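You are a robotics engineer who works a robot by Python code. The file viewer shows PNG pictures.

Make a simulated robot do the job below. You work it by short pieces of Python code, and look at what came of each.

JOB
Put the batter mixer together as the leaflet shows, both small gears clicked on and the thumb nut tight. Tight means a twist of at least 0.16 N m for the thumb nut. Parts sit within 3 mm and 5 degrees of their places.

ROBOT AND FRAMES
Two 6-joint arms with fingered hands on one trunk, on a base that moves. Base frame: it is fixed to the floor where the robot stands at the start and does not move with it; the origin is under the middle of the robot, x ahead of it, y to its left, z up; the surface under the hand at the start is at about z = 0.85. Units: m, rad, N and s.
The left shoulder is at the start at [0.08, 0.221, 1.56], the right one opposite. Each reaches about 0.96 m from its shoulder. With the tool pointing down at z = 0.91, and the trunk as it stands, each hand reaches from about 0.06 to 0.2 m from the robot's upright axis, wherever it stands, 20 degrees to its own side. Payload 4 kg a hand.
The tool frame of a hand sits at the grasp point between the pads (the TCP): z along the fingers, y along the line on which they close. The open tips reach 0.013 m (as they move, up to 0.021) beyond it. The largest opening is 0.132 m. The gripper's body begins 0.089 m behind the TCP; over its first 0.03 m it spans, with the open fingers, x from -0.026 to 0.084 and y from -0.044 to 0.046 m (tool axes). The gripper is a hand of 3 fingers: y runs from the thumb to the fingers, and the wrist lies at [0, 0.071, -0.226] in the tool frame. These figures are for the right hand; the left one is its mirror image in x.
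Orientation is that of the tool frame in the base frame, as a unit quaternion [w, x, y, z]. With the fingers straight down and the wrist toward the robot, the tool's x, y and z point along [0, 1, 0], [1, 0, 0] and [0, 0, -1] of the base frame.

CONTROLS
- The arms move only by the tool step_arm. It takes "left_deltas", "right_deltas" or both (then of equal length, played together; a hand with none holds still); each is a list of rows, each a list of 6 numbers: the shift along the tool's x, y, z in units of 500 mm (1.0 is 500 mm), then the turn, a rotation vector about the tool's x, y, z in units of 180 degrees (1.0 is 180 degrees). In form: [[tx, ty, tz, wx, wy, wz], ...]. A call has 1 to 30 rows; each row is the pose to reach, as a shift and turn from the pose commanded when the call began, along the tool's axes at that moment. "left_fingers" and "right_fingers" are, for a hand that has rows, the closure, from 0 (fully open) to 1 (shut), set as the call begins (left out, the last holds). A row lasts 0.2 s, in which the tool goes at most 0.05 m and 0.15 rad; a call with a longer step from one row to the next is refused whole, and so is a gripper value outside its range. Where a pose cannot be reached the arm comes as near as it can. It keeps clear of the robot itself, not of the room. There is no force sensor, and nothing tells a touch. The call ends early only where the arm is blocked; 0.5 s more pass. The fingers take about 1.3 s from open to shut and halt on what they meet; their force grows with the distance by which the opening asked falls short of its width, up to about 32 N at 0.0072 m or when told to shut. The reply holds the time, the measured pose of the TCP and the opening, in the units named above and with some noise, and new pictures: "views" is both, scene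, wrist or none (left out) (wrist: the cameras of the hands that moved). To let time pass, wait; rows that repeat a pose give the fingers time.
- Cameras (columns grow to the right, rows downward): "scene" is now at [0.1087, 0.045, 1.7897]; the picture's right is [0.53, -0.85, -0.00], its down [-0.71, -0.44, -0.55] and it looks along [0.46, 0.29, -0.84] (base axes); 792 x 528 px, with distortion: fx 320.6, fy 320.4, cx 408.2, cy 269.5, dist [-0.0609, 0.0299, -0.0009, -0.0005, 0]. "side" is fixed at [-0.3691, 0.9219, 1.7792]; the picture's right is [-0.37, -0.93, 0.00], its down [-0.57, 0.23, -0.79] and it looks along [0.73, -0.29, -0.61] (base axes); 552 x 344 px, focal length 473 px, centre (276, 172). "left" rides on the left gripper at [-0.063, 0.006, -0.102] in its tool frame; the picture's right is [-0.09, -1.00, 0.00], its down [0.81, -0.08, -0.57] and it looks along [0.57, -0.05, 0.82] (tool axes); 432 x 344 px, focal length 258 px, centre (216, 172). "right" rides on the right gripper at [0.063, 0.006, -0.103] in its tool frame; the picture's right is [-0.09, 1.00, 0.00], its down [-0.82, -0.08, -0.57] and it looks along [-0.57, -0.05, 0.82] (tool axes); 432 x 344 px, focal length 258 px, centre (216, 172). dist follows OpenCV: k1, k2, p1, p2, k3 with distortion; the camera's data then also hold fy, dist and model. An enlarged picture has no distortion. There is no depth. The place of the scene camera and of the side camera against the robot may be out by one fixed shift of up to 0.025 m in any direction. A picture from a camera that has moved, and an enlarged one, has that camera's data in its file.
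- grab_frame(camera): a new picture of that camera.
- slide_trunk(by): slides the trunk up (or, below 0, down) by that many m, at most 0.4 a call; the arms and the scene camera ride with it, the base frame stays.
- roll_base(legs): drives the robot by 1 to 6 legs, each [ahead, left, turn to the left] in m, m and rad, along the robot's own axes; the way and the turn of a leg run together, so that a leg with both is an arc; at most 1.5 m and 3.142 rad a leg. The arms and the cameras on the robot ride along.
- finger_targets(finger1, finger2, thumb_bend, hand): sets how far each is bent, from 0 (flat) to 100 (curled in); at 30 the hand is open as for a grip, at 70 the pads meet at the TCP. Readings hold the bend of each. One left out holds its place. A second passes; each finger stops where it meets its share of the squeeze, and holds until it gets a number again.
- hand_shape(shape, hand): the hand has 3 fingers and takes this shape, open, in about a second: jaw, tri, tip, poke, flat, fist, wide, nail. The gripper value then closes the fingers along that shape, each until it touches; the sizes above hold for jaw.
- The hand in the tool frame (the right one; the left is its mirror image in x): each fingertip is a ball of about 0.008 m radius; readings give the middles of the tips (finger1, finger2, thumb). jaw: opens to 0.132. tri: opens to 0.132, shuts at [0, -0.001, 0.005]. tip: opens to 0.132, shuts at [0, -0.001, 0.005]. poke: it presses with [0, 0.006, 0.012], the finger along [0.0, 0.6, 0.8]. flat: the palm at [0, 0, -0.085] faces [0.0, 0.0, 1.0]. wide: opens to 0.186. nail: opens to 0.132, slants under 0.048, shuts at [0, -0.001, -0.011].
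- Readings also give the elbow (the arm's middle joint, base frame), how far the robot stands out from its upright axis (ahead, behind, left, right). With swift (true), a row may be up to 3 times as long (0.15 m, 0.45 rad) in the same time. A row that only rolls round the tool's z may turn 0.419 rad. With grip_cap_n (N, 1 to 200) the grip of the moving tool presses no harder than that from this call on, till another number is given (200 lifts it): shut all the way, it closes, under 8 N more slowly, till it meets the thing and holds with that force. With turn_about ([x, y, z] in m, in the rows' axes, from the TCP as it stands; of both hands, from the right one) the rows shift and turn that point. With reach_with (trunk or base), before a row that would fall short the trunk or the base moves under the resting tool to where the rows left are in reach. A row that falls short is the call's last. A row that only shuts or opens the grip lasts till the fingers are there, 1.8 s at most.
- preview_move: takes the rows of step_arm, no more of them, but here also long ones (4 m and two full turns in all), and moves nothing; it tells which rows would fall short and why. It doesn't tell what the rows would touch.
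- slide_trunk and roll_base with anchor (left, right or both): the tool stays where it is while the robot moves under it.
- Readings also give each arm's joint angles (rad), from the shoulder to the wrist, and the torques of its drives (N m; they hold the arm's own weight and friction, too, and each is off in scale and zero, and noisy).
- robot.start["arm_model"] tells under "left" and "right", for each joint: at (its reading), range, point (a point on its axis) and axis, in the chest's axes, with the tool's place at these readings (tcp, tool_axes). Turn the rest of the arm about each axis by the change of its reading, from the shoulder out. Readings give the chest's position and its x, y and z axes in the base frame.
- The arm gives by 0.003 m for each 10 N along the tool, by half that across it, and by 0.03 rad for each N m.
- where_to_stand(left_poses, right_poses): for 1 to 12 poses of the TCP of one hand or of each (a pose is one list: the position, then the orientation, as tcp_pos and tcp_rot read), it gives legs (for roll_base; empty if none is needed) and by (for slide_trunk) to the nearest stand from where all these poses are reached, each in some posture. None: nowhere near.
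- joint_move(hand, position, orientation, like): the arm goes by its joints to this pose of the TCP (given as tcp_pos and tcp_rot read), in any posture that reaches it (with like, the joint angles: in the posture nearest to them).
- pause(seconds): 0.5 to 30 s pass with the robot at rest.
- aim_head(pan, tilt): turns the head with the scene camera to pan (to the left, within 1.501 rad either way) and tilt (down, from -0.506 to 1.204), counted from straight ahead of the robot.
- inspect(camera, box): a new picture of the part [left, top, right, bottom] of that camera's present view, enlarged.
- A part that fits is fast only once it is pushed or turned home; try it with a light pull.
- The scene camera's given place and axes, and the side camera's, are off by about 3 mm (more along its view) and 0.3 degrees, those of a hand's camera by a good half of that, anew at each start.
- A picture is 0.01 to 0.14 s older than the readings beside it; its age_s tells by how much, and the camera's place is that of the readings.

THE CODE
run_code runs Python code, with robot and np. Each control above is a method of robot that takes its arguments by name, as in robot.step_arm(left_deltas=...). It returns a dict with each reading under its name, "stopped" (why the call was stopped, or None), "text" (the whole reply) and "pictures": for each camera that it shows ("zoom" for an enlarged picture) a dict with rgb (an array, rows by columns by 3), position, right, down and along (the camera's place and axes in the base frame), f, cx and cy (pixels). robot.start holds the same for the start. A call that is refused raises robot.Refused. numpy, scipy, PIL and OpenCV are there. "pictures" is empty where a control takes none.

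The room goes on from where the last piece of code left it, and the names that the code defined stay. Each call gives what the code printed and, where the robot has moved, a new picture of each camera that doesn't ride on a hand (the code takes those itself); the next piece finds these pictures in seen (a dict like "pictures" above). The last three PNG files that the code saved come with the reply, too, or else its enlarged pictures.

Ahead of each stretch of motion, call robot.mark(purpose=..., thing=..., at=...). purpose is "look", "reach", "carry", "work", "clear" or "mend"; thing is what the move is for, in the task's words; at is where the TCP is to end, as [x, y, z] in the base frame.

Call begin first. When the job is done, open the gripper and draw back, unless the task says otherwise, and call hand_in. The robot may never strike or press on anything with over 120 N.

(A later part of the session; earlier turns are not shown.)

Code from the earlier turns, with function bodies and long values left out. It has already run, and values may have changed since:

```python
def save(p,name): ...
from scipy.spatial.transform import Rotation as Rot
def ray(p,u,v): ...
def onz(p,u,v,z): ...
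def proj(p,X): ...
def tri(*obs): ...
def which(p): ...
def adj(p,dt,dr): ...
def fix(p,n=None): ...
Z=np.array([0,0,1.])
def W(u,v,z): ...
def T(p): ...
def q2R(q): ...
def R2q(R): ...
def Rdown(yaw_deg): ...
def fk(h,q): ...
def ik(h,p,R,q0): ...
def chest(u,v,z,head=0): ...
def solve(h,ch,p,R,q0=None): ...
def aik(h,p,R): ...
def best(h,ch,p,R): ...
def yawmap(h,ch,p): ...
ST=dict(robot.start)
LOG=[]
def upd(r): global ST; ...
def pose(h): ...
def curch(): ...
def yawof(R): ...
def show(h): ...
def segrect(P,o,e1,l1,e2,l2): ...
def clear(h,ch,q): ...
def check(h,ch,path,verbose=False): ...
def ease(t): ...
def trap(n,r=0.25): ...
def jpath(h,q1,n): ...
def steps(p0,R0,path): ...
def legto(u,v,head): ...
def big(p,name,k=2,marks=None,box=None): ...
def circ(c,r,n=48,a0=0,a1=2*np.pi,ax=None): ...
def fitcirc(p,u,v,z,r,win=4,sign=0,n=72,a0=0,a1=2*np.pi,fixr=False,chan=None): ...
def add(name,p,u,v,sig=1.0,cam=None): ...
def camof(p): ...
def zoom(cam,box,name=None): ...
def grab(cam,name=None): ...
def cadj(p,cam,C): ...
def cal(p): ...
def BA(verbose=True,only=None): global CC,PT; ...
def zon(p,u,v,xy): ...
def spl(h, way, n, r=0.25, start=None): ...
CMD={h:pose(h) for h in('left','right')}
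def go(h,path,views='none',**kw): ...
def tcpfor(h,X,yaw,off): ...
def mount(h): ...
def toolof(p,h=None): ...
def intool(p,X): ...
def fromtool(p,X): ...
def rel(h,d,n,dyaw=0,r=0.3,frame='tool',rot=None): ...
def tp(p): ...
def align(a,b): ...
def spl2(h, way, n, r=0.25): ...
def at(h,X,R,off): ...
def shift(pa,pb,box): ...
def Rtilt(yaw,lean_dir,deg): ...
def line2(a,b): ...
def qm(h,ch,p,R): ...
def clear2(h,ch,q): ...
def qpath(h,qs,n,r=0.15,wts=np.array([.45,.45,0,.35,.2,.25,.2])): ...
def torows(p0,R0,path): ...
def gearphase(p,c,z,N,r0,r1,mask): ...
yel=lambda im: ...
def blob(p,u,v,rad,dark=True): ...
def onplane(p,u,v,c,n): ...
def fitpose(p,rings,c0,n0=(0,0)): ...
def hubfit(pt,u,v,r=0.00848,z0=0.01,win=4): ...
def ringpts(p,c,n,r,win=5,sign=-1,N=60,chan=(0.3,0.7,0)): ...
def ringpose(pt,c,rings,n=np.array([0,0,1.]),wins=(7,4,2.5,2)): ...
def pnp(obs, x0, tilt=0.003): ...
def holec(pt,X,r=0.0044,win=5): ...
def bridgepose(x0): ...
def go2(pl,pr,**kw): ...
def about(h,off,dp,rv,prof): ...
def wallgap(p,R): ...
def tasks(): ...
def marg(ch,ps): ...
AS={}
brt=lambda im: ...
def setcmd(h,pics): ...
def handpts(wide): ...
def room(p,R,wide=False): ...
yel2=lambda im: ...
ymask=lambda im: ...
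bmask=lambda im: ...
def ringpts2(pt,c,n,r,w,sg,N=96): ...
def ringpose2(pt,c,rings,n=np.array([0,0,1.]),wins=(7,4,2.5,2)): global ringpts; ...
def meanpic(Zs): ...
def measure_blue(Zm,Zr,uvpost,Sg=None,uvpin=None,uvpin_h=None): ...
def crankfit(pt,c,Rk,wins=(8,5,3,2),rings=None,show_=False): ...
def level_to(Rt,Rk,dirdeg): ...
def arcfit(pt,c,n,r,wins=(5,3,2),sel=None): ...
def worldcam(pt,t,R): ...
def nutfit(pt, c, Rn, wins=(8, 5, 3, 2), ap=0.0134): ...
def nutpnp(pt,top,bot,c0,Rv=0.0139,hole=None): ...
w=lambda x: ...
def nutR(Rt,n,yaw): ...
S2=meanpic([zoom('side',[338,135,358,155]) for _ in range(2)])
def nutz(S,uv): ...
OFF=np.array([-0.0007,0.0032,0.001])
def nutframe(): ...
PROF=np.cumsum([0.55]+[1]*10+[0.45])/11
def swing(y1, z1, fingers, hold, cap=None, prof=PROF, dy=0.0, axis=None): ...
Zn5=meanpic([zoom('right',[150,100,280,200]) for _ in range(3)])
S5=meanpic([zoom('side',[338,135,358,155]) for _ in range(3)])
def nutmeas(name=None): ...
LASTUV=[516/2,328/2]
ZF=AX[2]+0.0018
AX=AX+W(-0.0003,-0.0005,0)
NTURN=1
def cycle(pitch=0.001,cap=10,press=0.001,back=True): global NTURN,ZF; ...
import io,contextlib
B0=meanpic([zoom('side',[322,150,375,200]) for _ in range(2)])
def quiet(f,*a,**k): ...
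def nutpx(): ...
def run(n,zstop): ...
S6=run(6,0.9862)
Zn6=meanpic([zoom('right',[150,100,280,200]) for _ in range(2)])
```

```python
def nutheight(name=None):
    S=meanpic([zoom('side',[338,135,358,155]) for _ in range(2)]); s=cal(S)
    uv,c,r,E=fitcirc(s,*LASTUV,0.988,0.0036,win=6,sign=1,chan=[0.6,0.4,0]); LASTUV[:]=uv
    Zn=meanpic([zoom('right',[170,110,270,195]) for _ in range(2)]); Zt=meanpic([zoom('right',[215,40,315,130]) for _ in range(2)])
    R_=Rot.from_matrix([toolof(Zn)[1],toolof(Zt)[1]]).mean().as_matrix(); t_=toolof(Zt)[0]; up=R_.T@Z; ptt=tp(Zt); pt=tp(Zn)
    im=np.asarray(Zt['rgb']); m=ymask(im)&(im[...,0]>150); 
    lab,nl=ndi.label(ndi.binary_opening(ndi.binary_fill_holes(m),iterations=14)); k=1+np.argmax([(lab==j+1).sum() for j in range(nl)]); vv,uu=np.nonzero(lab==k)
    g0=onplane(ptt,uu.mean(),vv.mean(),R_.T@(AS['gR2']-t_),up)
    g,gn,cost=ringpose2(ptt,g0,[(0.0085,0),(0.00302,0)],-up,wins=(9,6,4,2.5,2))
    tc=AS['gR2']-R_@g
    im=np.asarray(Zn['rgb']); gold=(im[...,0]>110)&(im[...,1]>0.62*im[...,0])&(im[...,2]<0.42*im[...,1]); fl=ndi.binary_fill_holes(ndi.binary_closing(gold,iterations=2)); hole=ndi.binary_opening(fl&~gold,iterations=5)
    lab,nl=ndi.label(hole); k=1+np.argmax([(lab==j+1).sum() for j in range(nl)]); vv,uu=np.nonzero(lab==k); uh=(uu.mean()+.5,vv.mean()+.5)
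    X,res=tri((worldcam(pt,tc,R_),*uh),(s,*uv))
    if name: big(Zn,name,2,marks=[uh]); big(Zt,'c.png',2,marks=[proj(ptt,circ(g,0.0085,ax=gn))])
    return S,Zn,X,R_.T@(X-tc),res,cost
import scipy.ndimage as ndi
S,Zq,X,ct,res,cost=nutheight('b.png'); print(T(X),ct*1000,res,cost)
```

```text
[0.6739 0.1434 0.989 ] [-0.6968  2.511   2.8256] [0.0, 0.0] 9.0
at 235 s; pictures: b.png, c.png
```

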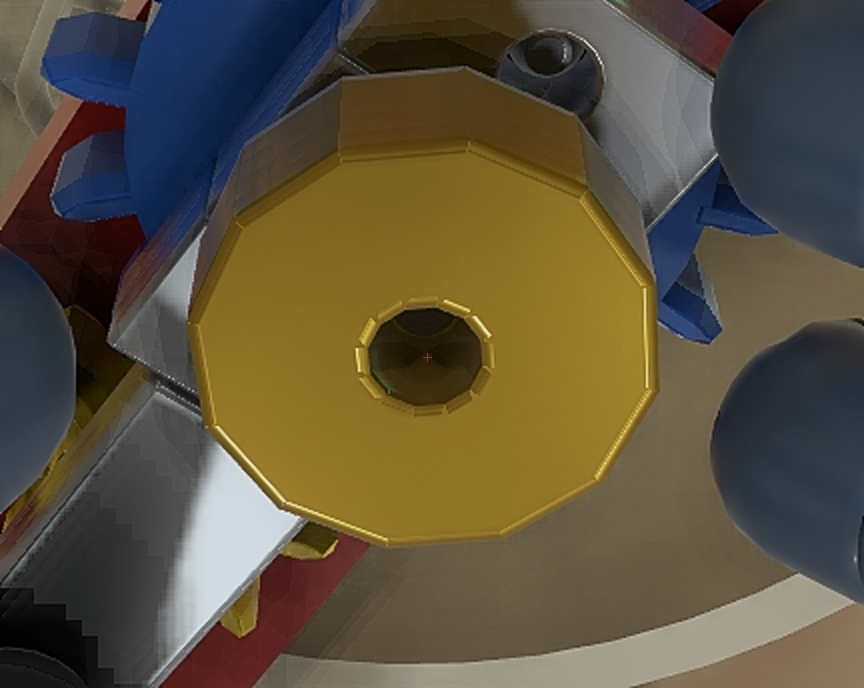

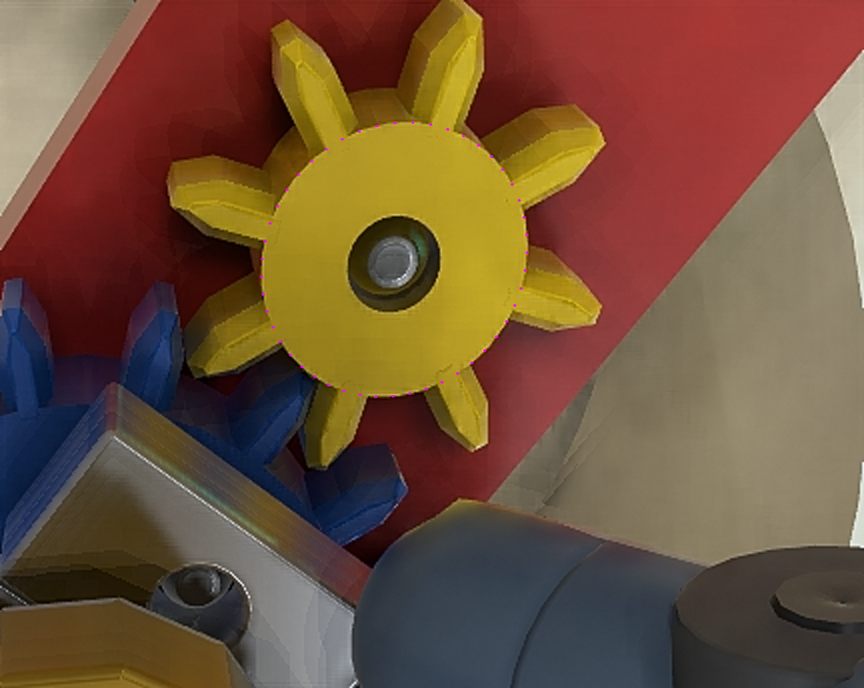

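```python
def run(n,zstop):
    global ZF
    S,Zq,X,ct,res,cost=nutheight()
    for i in range(n):
        if X[2]<zstop: break
        ZF-=float(np.clip(0.6*(ct[2]-0.001),-0.0005,0.001))
        quiet(cycle,pitch=0.00095)
        z0=X[2]; S,Zq,X,ct,res,cost=nutheight(); B=zoom('side',[322,150,375,200]); b=shift(B0,B,[300,130,415,235])
        print(NTURN,'top',np.round(T(X),5),'sink %.2f'%((z0-X[2])*1000),'in tool',np.round(ct*1000,1),res,cost,'bowl',b,'q6',LOG[-2]['right_joint torques'][-1],'t',ST['time_s'])
        if np.abs(b[:2]).max()>3 or res[0]>0.001: break
    big(S,'a.png',2); big(Zq,'b.png',2)
run(4,0.9862)
```

```text
6 top [0.6736 0.1434 0.9887] sink 0.24 in tool [-2.1  3.   0.9] [0.0001, 0.0001] 8.4 bowl [ 0.   -0.01  1.  ] q6 -0.53 t 243.6
7 top [0.6741 0.1437 0.9884] sink 0.33 in tool [-1.7  4.6  2.2] [0.0006, 0.0006] 8.3 bowl [ 0.04 -0.03  1.  ] q6 -0.34 t 251.4
8 top [0.6744 0.1437 0.9882] sink 0.14 in tool [-0.   2.6  0.7] [0.0003, 0.0003] 9.2 bowl [ 0.03 -0.03  0.99] q6 -0.2 t 259.5
9 top [0.6742 0.1434 0.988 ] sink 0.24 in tool [-0.5  2.7  0.8] [0.0003, 0.0003] 8.5 bowl [ 0.04 -0.04  0.99] q6 -0.37 t 267.7
at 268 s; pictures: scene, side, a.png, b.png
```

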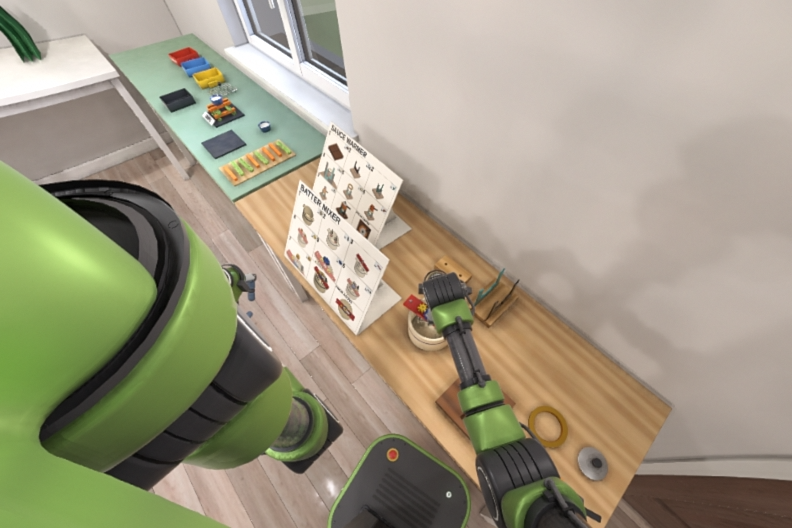

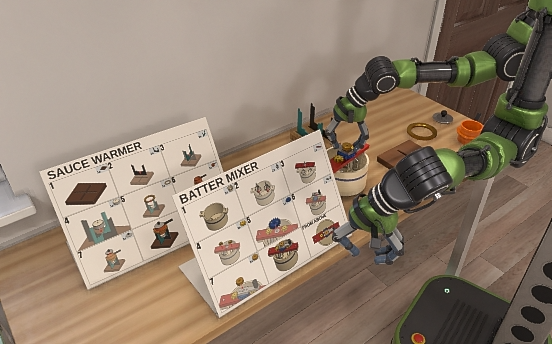

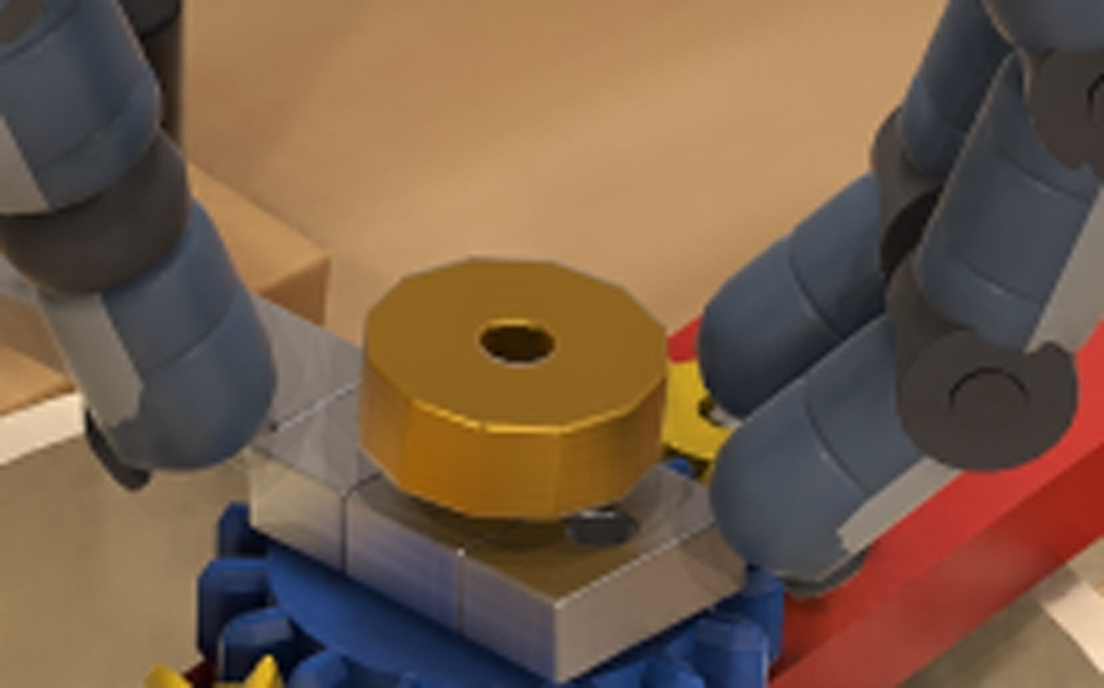

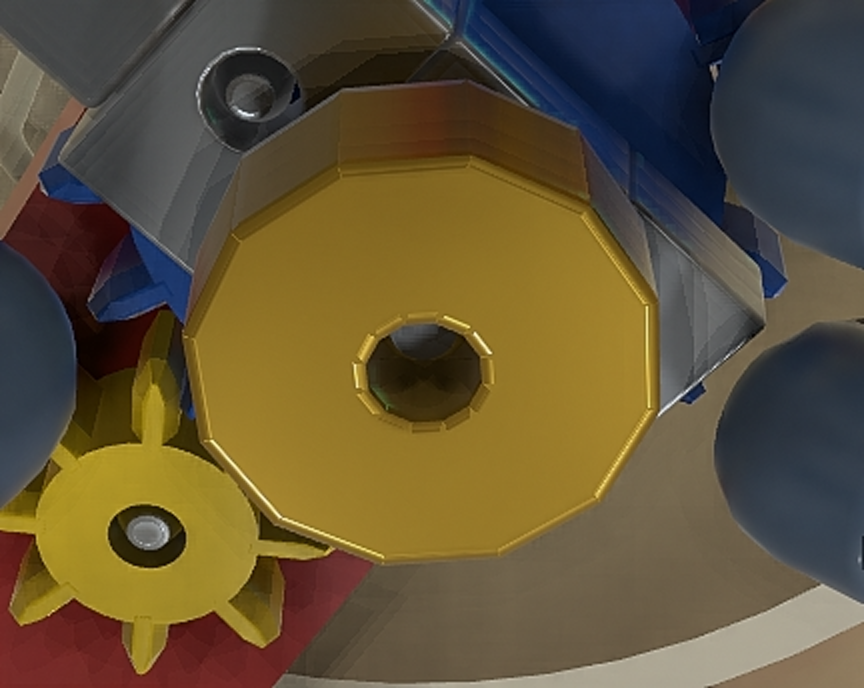

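```python
Hb=grab('right'); big(Hb,'b.png',2)
Sg=meanpic([zoom('side',[322,125,368,168]) for _ in range(2)]); big(Sg,'a.png',2)
Ca2=zoom('scene',[400,280,465,345]); big(Ca2,'c.png',1)
for r in LOG[-9:]: print(r['time_s'],T(r['right_tcp_pos']),r['right_finger_gap'],r['right_fingertips'],r['right_joint torques'])
```

```text
235.3 [0.6755 0.146  0.9916] 0.0384 [[0.012, 0.0287, 0.0057], [-0.0125, 0.0271, 0.0064], [-0.0003, -0.0283, 0.004]] [0.86, 17.41, -1.44, 7.81, -0.03, 0.44, -0.15]
239.6 [0.6761 0.1426 0.9907] 0.0185 [[0.0121, 0.0179, 0.0052], [-0.0124, 0.0171, 0.0049], [0.0, -0.0168, 0.0043]] [1.4, 18.21, -1.49, 3.89, -0.33, -1.24, -0.53]
243.6 [0.677  0.1452 0.989 ] 0.0379 [[0.012, 0.0267, 0.0056], [-0.0121, 0.0272, 0.0057], [0.0003, -0.0281, 0.0032]] [0.89, 18.19, -1.48, 7.08, -0.03, 0.27, -0.25]
247.5 [0.677  0.1421 0.9874] 0.0195 [[0.0115, 0.0189, 0.0049], [-0.012, 0.0176, 0.0066], [0.0001, -0.0174, 0.004]] [0.97, 20.67, -1.62, 4.96, -0.31, -0.81, -0.34]
251.4 [0.6765 0.1473 0.9907] 0.0385 [[0.0116, 0.0271, 0.006], [-0.0116, 0.0272, 0.0057], [0.0009, -0.0279, 0.004]] [0.73, 17.12, -1.48, 7.21, 0.0, 0.43, -0.18]
255.5 [0.6757 0.1419 0.9879] 0.0193 [[0.012, 0.0168, 0.004], [-0.011, 0.017, 0.0044], [0.0005, -0.0178, 0.0025]] [0.68, 19.63, -1.65, 4.89, -0.13, -0.54, -0.2]
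259.5 [0.6751 0.1466 0.9881] 0.0393 [[0.012, 0.0264, 0.0046], [-0.0122, 0.0266, 0.0048], [0.0002, -0.0274, 0.0042]] [0.78, 17.23, -1.56, 7.48, 0.01, 0.38, -0.23]
263.6 [0.6764 0.142  0.9882] 0.021 [[0.0124, 0.0239, 0.0044], [-0.0117, 0.0181, 0.005], [-0.0007, -0.0164, 0.0039]] [0.74, 20.36, -1.16, 4.95, -0.78, -1.17, -0.37]
267.7 [0.676  0.1458 0.9891] 0.0376 [[0.0118, 0.0272, 0.0056], [-0.0112, 0.028, 0.005], [0.0006, -0.0282, 0.0042]] [0.13, 17.99, -1.45, 7.27, -0.14, 0.31, -0.24]
at 268 s; pictures: b.png, a.png, c.png
```

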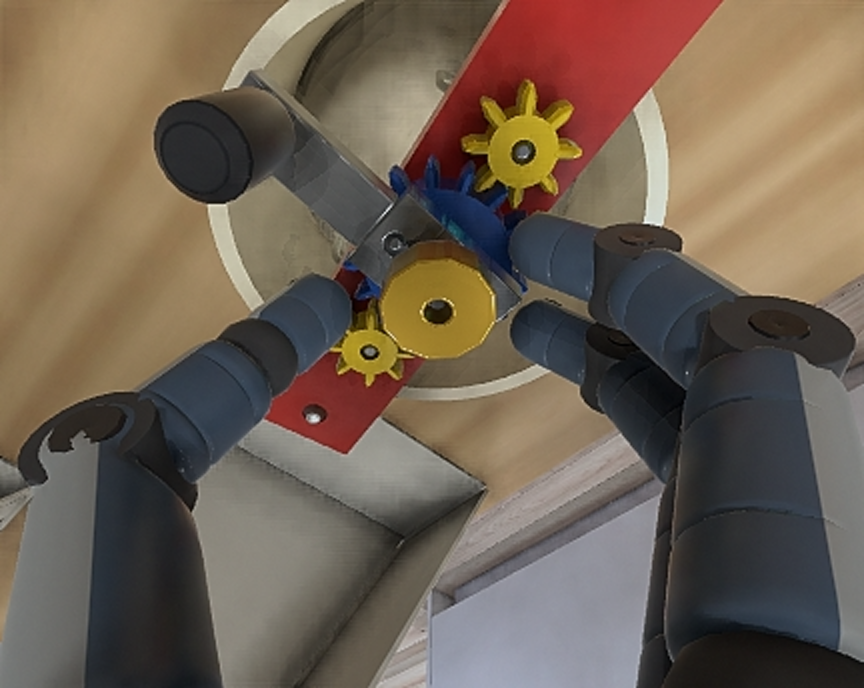

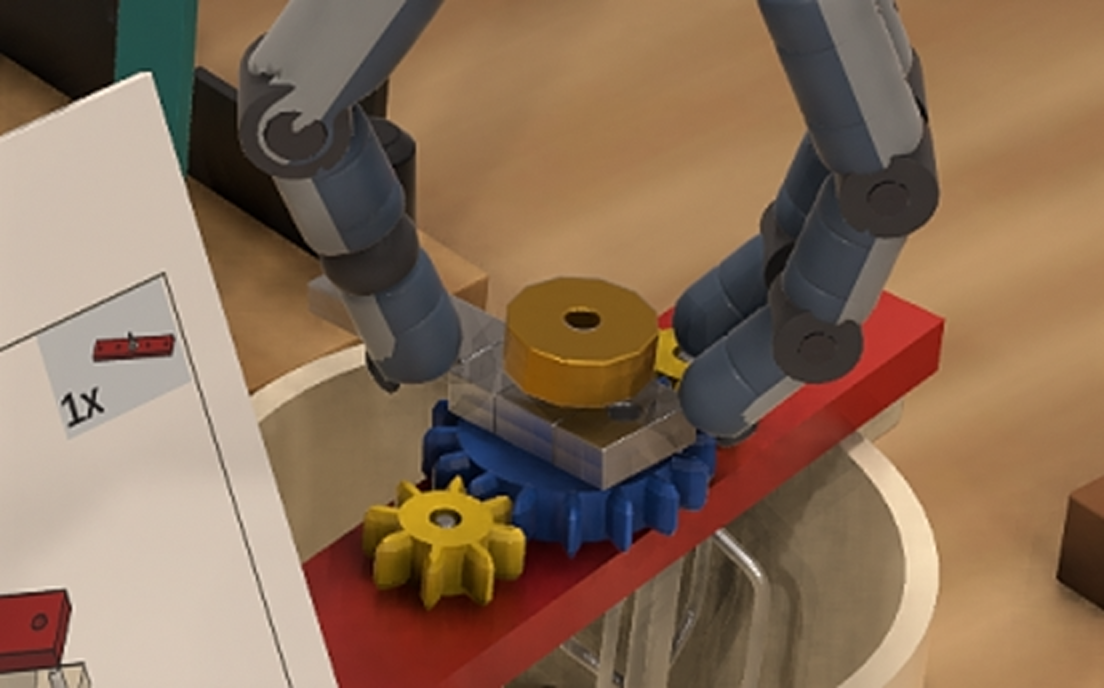

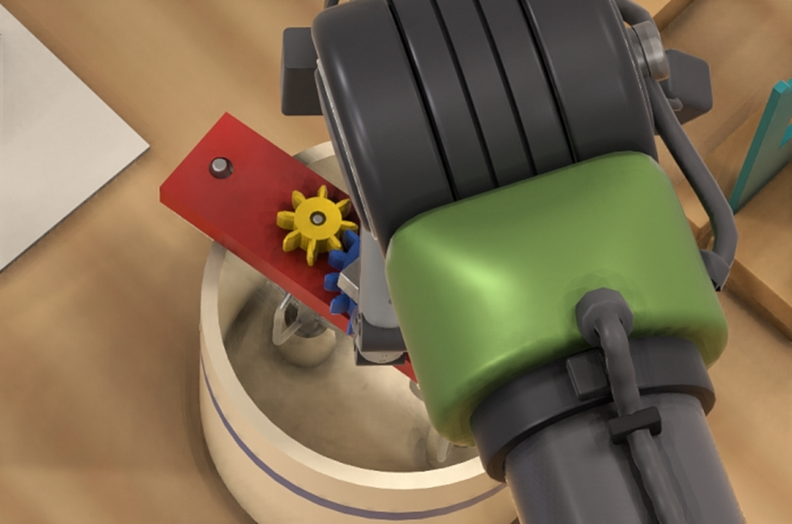

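```python
S,Zq,X,ct,res,cost=nutheight(); t_,R_=toolof(Hb); tc=X-R_@ct; print('tool',T(tc))
hb=worldcam(tp(Hb),tc,R_); sg=cal(Sg); s=cal(S)
hbt=tp(Hb)
for nm,uv in [('thumb joint',(259,357)),('thumb joint outer',(228,330)),('thumb tip',(316,308)),('thumb mid joint',(80,437))]:
    print(nm,onplane(hbt,uv[0]/2,uv[1]/2,np.zeros(3),np.array([1.,0,0]))*1000)
for nm,uv in [('thumb nail',(138,490)),('thumb tip outer',(95,400)),('thumb joint outer',(8,235)),('thumb joint centre',(88,240))]:
    print(nm,R_.T@(onplane(s,uv[0]/2,uv[1]/2,tc,R_[:,0])-tc)*1000)
print('finger2 nail',R_.T@(onplane(s,812/2,596/2,tc+R_@[-0.012,0,0],R_[:,0])-tc)*1000)
K=onz(hb,197/2,148/2,1.0); print('knob',T(K-AS['post2']),np.degrees(np.arctan2(*T(K-AS['post2'])[1::-1])))
zq=worldcam(tp(Zq),tc,R_)
for uh,us in [((764,325),(748,521)),((62,160),(251,437))]:
    Y,res=tri((zq,uh[0]/2,uh[1]/2),(s,us[0]/2,us[1]/2)); print('corner',T(Y),res)
```

```text
tool [0.6764 0.1451 0.9888]
thumb joint [  0.     -36.3745 -12.7892]
thumb joint outer [  0.     -47.1781  -0.8672]
thumb tip [  0.     -27.4788   6.2184]
thumb mid joint [  0.     -64.0444 -34.1759]
thumb nail [  0.     -29.7213  19.3499]
thumb tip outer [  0.     -34.3754   9.5834]
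thumb joint outer [  0.     -43.5395  -8.072 ]
thumb joint centre [  0.     -36.338   -7.9227]
finger2 nail [-12.      30.7238  19.1486]
knob [ 0.0577 -0.0007  0.0167] -0.7432955707125853
corner [0.6548 0.1318 0.9741] [0.0004, 0.0004]
corner [0.6945 0.1552 0.9713] [0.0001, 0.0001]
at 268 s; pictures: 667_zoom.png, 668_zoom.png, 669_zoom.png
```

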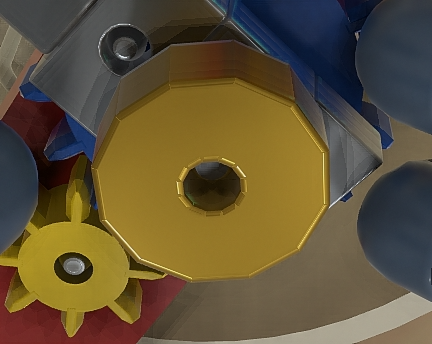

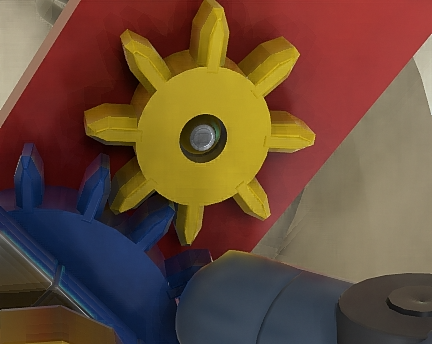

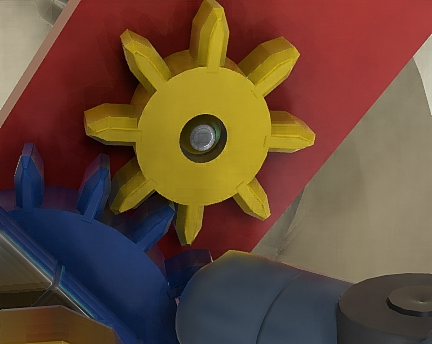

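```python
def knobdir():
    H=grab('right'); im=np.asarray(H['rgb']).astype(float); return H
def cycle2(zf,cap=10,op=0.73):
    global NTURN
    swing(138.3,zf,1.0,1,cap=cap); NTURN+=1; info=(ST['right_fingertips'],T(pose('right')[0]),ST['right_joint torques'][-1])
    swing(228.3,zf,op,1,dy=0.0007); return info
def crankshift(Sa_,Sb_): return shift(Sa_,Sb_,[255,285,330,338])
def run2(n,zstop,ztool):
    global ZF,Slast
    S,Zq,X,ct,res,cost=nutheight()
    for i in range(n):
        if X[2]<zstop: break
        tz=X[2]+ct[2]; ZF+=float(np.clip((1.0 if i==0 else 0.5)*(ztool(X[2])-tz),-0.001,0.002))
        # the height is set while the jaws are still open
        info=quiet(cycle3,ZF)
        z0=X[2]; Sp=S; S,Zq,X,ct,res,cost=nutheight(); B=zoom('side',[322,150,375,200]); b=shift(B0,B,[300,130,415,235]); k=crankshift(Sp,S)
        print(NTURN,'top',np.round(T(X),5),'sink %.2f'%((z0-X[2])*1000),'in tool',np.round(ct*1000,1),res,'bowl',b,'crank',k,'tips y',[t[1] for t in info[0]],'z138',info[1][2],'q6',info[2],'t',ST['time_s'])
        if np.abs(b[:2]).max()>3 or res[0]>0.0012 or k[2]<0.85 or np.abs(k[:2]).max()>8: break
    big(S,'a.png',2); big(Zq,'b.png',2); big(grab('right'),'c.png',2)
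def cycle3(zf,cap=10,op=0.73,dz=0.0):
    global NTURN
    if abs(zf-nutframe()[2])>0.0012:
        p0,R0=CMD['right']; go('right',[(p0+[0,0,zf-nutframe()[2]],R0)])
    swing(138.3,zf-dz,1.0,1,cap=cap); NTURN+=1; info=(ST['right_fingertips'],T(pose('right')[0]),ST['right_joint torques'][-1])
    swing(228.3,zf-dz,op,1,dy=0.0007); return info
print(ZF,nutframe()[2])
robot.mark(purpose='work',thing='thumb nut (screw down clockwise)',at=list(map(float,CMD['right'][0])))
run2(3,0.9862,lambda z:0.9905)
```

```text
0.9861024550857563 0.9861024550857563
10 top [0.6759 0.1431 0.9868] sink 1.23 in tool [ 4.5  3.5 -5.2] [0.001, 0.001] bowl [ 0.01 -0.06  0.99] crank [-14.     6.     0.35] tips y [0.0166, 0.0221, -0.0176] z138 0.9903 q6 -0.17 t 276.4
at 276 s; pictures: scene, side, a.png, b.png, c.png
```

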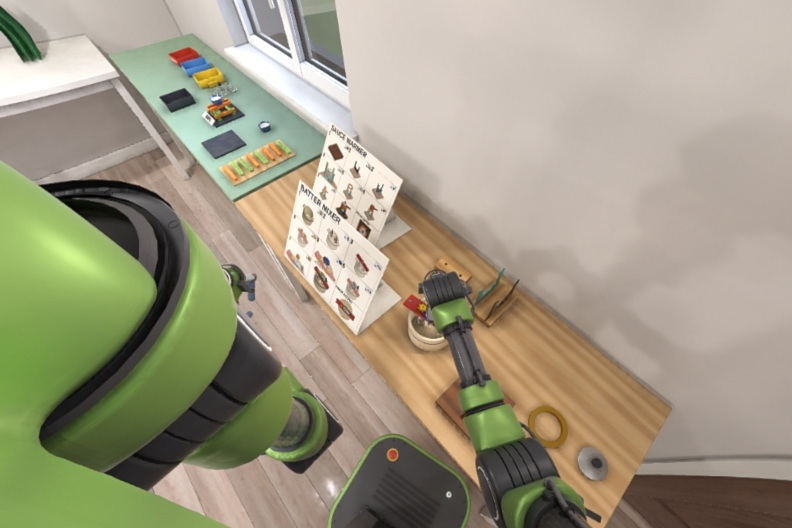

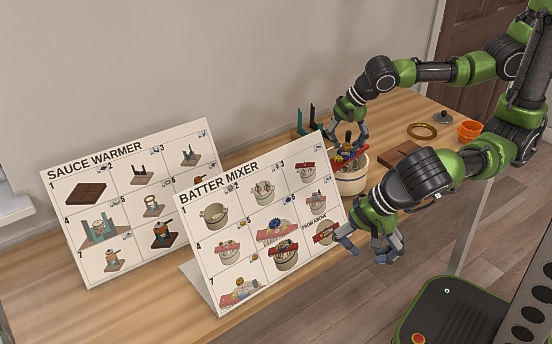

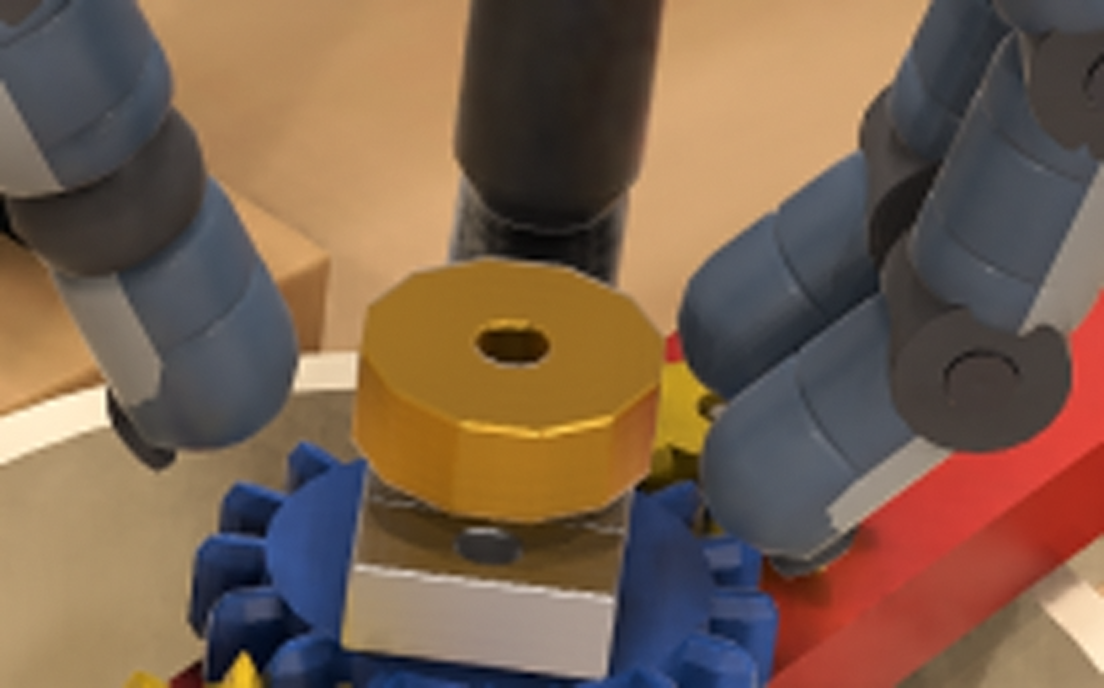

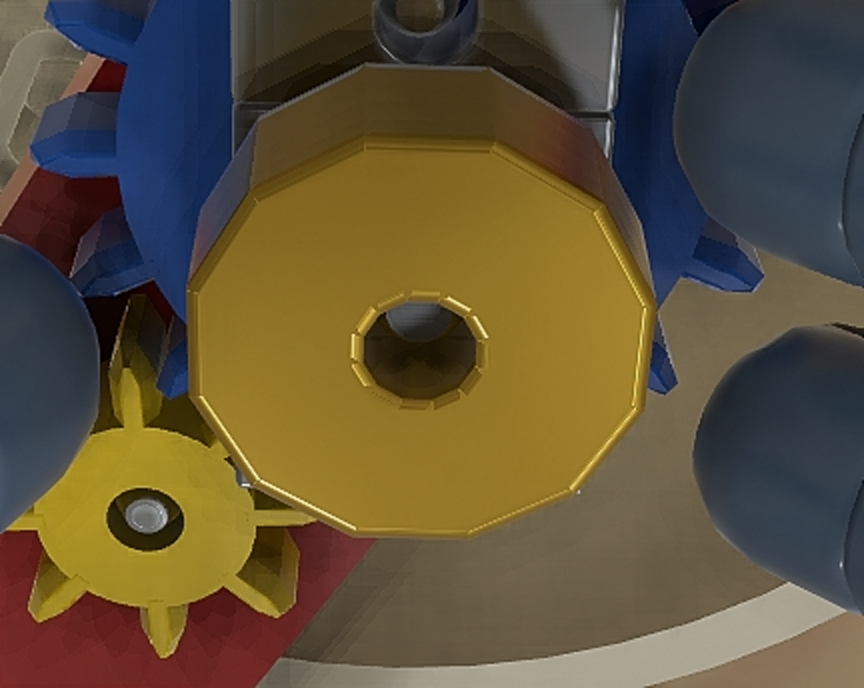

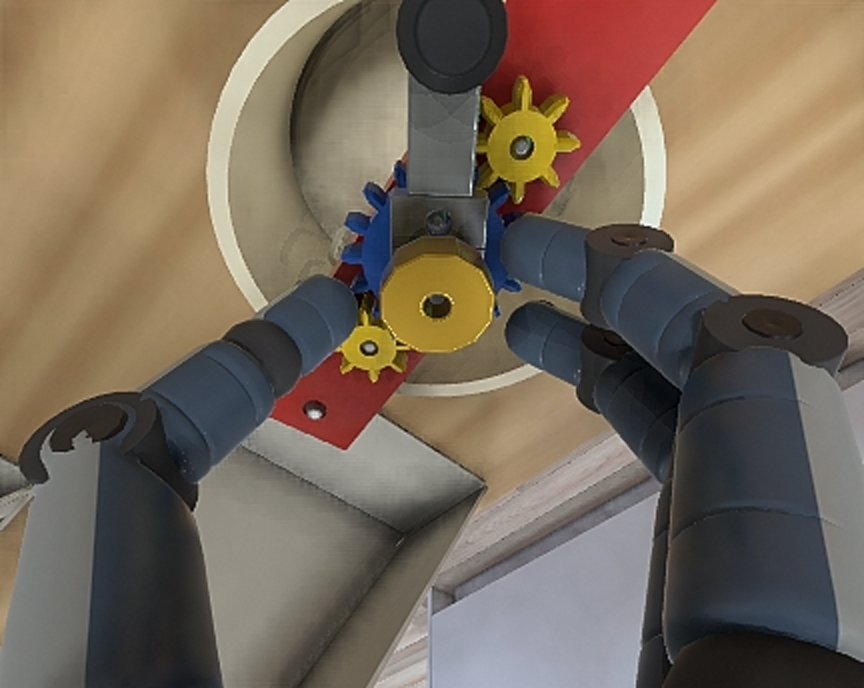

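```python
def nutheight(name=None):
    S=meanpic([zoom('side',[338,135,358,155]) for _ in range(2)]); s=cal(S)
    uv,c,r,E=fitcirc(s,*LASTUV,0.988,0.0036,win=6,sign=1,chan=[0.6,0.4,0]); LASTUV[:]=uv
    Zn=meanpic([zoom('right',[160,110,270,197]) for _ in range(4)])
    t_,R_=toolof(Zn); up=R_.T@Z; pt=tp(Zn)
    im=np.asarray(Zn['rgb']); gold=(im[...,0]>110)&(im[...,1]>0.62*im[...,0])&(im[...,2]<0.42*im[...,1]); fl=ndi.binary_fill_holes(ndi.binary_closing(gold,iterations=2)); hole=ndi.binary_opening(fl&~gold,iterations=5)
    lab,nl=ndi.label(hole); cand=[]
    for j in range(nl):
        vv,uu=np.nonzero(lab==j+1); cand.append((len(uu)*(150<uu.mean()<300),uu.mean()+.5,vv.mean()+.5))
    uh=max(cand)[1:]
    # left yellow gear: bore seen in the same picture
    g0=R_.T@(AS['gL2']-t_); u0=proj(pt,g0); x0,y0=int(u0[0])-30,int(u0[1])-30; sub=im[max(0,y0):y0+60,max(0,x0):x0+60]
    grey=ndi.binary_opening((sub[...,2]>0.8*sub[...,0])&(sub[...,2]>95),iterations=2); vv,uu=np.nonzero(grey)
    if len(uu)>20: g0=onplane(pt,uu.mean()+max(0,x0),vv.mean()+max(0,y0),g0,up)
    g,gn,cost=ringpose2(pt,g0,[(0.0085,0),(0.00302,0)],-up,wins=(4,3,2,1.5))
    tc=AS['gL2']-R_@g
    X,res=tri((worldcam(pt,tc,R_),*uh),(s,*uv))
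    if name: big(Zn,name,2,marks=[uh,proj(pt,circ(g,0.0085,ax=gn))])
    print_=(T(tc),T(t_),cost) 
    if name: print(print_)
    return S,Zn,X,R_.T@(X-tc),res,cost
S,Zq,X,ct,res,cost=nutheight('b.png'); print(T(X),ct*1000,res,cost, zon(cal(S),*LASTUV,AS['post2']))
t_,R_=toolof(Zq); tc=X-R_@ct; s=cal(S)
for uv in [(355,567),(616,595)]:
    o,d=ray(s,uv[0]/2,uv[1]/2)
    f=lambda z:np.linalg.norm((onz(s,uv[0]/2,uv[1]/2,z)-X)[:2])-0.0229
    zs=np.linspace(0.968,0.98,121); print('corner z',zs[np.argmin([abs(f(z)) for z in zs])])
```

```text
(array([0.6759, 0.1439, 0.9909]), array([0.6756, 0.146 , 0.9904]), np.float64(12.9))
[0.6743 0.1429 0.9875] [-0.4823  1.8299  3.4642] [0.0003, 0.0003] 12.9 [0.6134 0.3142 0.9879]
corner z 0.9748
corner z 0.9751
at 276 s; pictures: b.png
```

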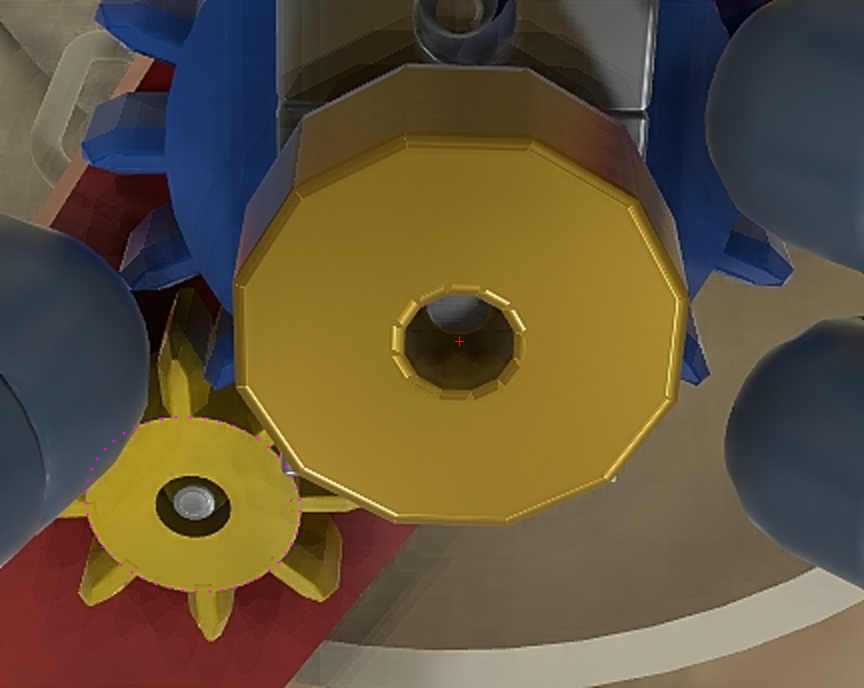

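```python
TILT=Rot.from_rotvec([np.radians(-2.2),0,0]).as_matrix()
def swing(y1,z1,fingers,hold,cap=None,prof=PROF,dy=0.0,axis=None,pre=False):
    p0,R0=CMD['right']; f0=p0+R0@OFF; y0=yawof(R0); tilt=Rot.from_matrix((Rdown(y0)@TILT).T@R0).as_rotvec(); ax=AX if axis is None else axis
    path=[]
    for s in [0]*hold+list(prof):
        k=1 if pre else (min(1,3*s) if s>0 else 0)
        R=Rdown(y0+(y1-y0)*s)@TILT@Rot.from_rotvec(tilt*(1-k)).as_matrix()
        f=f0+(np.array([ax[0],ax[1],z1])-f0)*k+R[:,1]*dy*np.sin(np.pi*s)
        path.append((f-R@OFF,R))
    kw=dict(fingers=fingers)
    if cap: kw['grip_cap_n']=cap
    return go('right',path,**kw)
print(T(Rdown(228)@TILT@[0,-0.02,0]))
def cycle4(zf,zback,cap=10,op=0.73,pre=False):
    global NTURN
    swing(138.3,zf,1.0,2 if pre else 1,cap=cap,pre=pre); NTURN+=1; info=(ST['right_fingertips'],T(pose('right')[0]),ST['right_joint torques'][-1])
    swing(228.3,zback,op,1,dy=0.0007); return info
def report(info,Sp,z0):
    S,Zq,X,ct,res,cost=nutheight(); B=zoom('side',[322,150,375,200]); b=shift(B0,B,[300,130,415,235]); k=shift(Sp,S,[160,268,320,338])
    print(NTURN,'top',np.round(T(X),5),'side z %.5f'%zon(cal(S),*LASTUV,AS['post2'])[2],'in tool',np.round(ct*1000,1),res,cost,'bowl',b,'crank',k,'tips y',[t[1] for t in info[0]],'z138',info[1][2],'q6',info[2],'t',ST['time_s'])
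    ok=not(np.abs(b[:2]).max()>3 or k[2]<0.8 or np.abs(k[:2]).max()>8)
    return S,Zq,X,ct,ok
for i in range(3):
    info=quiet(cycle4,ZF,ZF,pre=(i==0))
    S,Zq,X,ct,ok=report(info,S,X[2])
    if not ok: break
big(S,'a.png',2); big(Zq,'b.png',2); big(grab('right'),'c.png',2)
```

```text
[ 0.0134  0.0149 -0.0008]
11 top [0.6741 0.1429 0.9871] side z 0.98753 in tool [-0.9  2.4  4.1] [0.0, 0.0] 13.2 bowl [ 0.05 -0.05  0.99] crank [2.56 2.43 0.99] tips y [0.018, 0.0173, -0.0184] z138 0.9909 q6 -0.55 t 283.6
12 top [0.674  0.1429 0.9869] side z 0.98725 in tool [-0.6  2.5  4.4] [0.0, 0.0] 14.3 bowl [ 0.11 -0.02  0.99] crank [0.52 1.86 0.99] tips y [0.0182, 0.0164, -0.0177] z138 0.9906 q6 -0.42 t 291.5
13 top [0.6741 0.1428 0.9867] side z 0.98707 in tool [-1.5  3.5  4.1] [0.0, 0.0] 12.7 bowl [ 0.13 -0.02  0.99] crank [-1.52  1.17  0.98] tips y [0.0179, 0.0171, -0.018] z138 0.9903 q6 -0.53 t 299.3
at 299 s; pictures: scene, side, a.png, b.png, c.png
```

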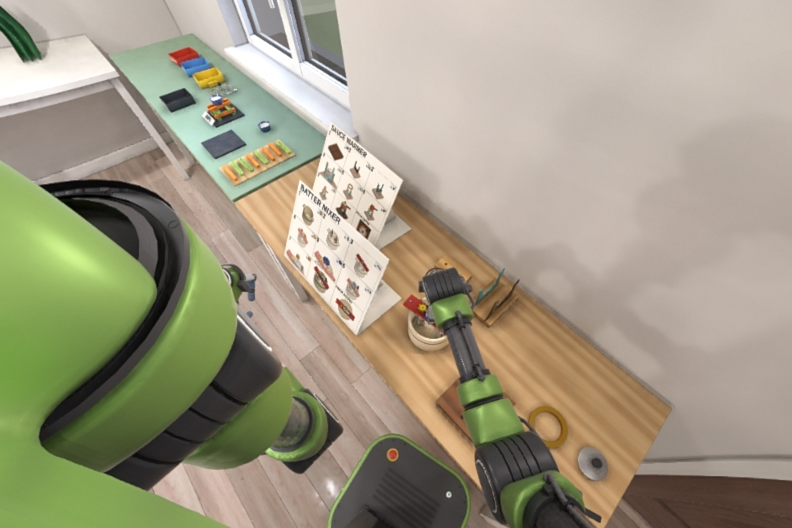

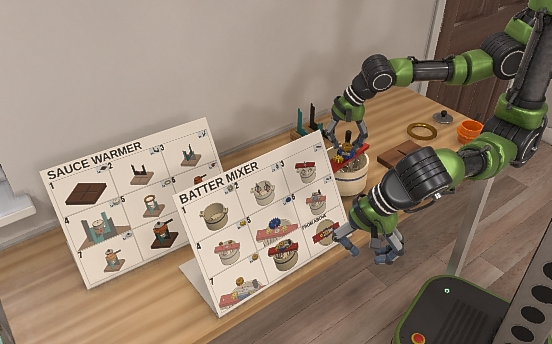

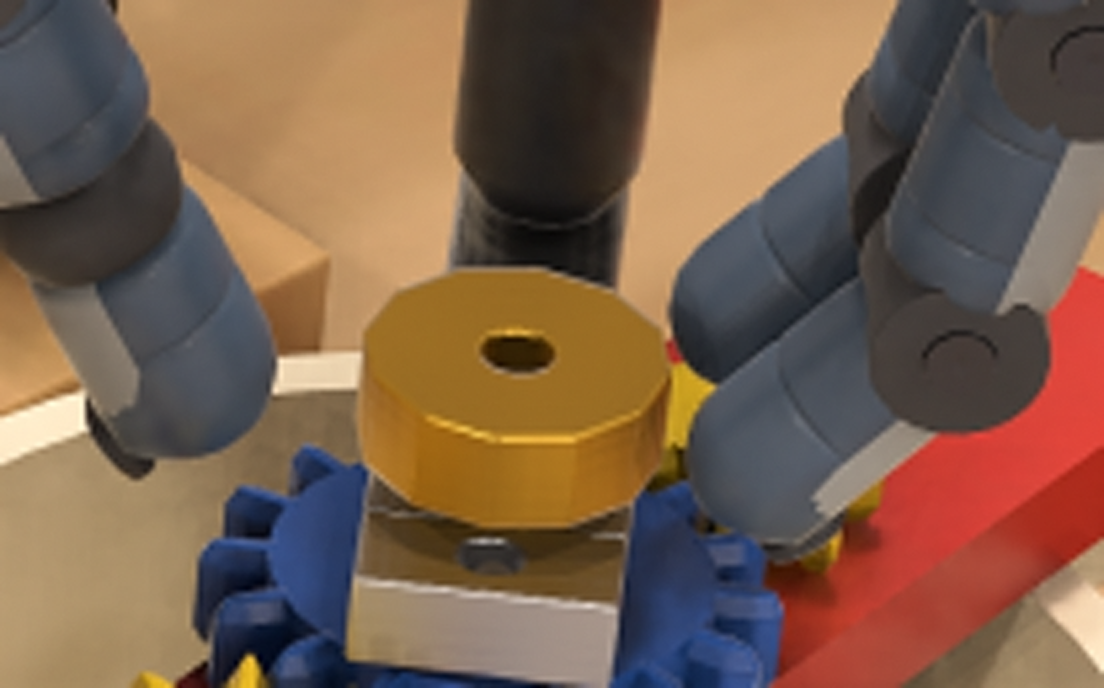

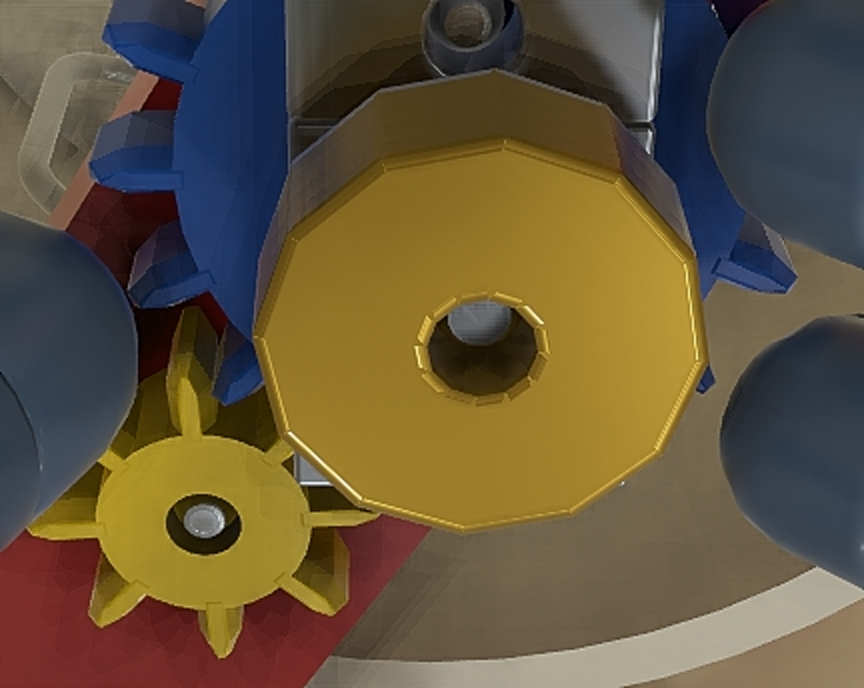

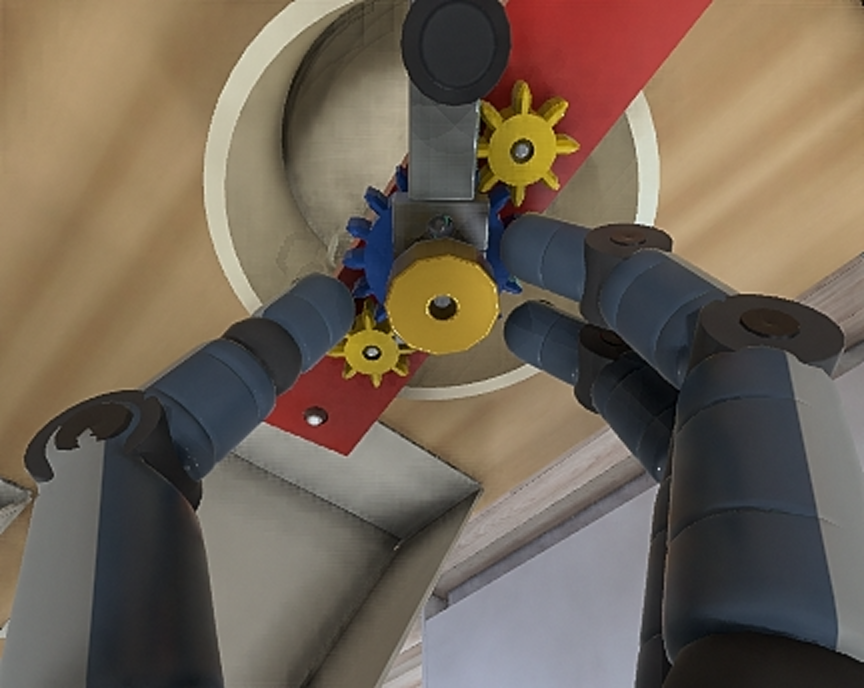

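```python
zprev=zon(cal(S),*LASTUV,AS['post2'])[2]
for i in range(4):
    info=quiet(cycle4,ZF-0.0002,ZF-0.00035); ZF-=0.00035
    S,Zq,X,ct,ok=report(info,S,X[2])
    if not ok: break
big(S,'a.png',2); big(Zq,'b.png',2); big(grab('right'),'c.png',2)
```

```text
14 top [0.674  0.1429 0.9864] side z 0.98671 in tool [-0.7  2.8  4.7] [0.0, 0.0] 12.7 bowl [ 0.18 -0.    0.99] crank [0.53 2.06 0.99] tips y [0.0181, 0.0179, -0.0174] z138 0.9905 q6 -0.28 t 307.3
15 top [0.6739 0.1429 0.9863] side z 0.98653 in tool [-0.8  2.5  3.6] [0.0, 0.0] 15.2 bowl [0.2  0.01 0.99] crank [-0.91  0.95  0.98] tips y [0.0185, 0.0165, -0.0171] z138 0.9895 q6 -0.3 t 315.1
16 top [0.674  0.1429 0.9862] side z 0.98640 in tool [-0.4  3.2  3.6] [0.0002, 0.0002] 13.6 bowl [0.21 0.01 0.99] crank [-2.48  0.96  0.98] tips y [0.0178, 0.0172, -0.0178] z138 0.9892 q6 -0.38 t 323.2
17 top [0.674  0.1429 0.9859] side z 0.98619 in tool [-0.1  2.9  3.8] [0.0002, 0.0002] 12.4 bowl [0.24 0.01 0.99] crank [-0.27  1.64  0.98] tips y [0.0166, 0.0155, -0.016] z138 0.9893 q6 -0.27 t 331.0
at 331 s; pictures: scene, side, a.png, b.png, c.png
```

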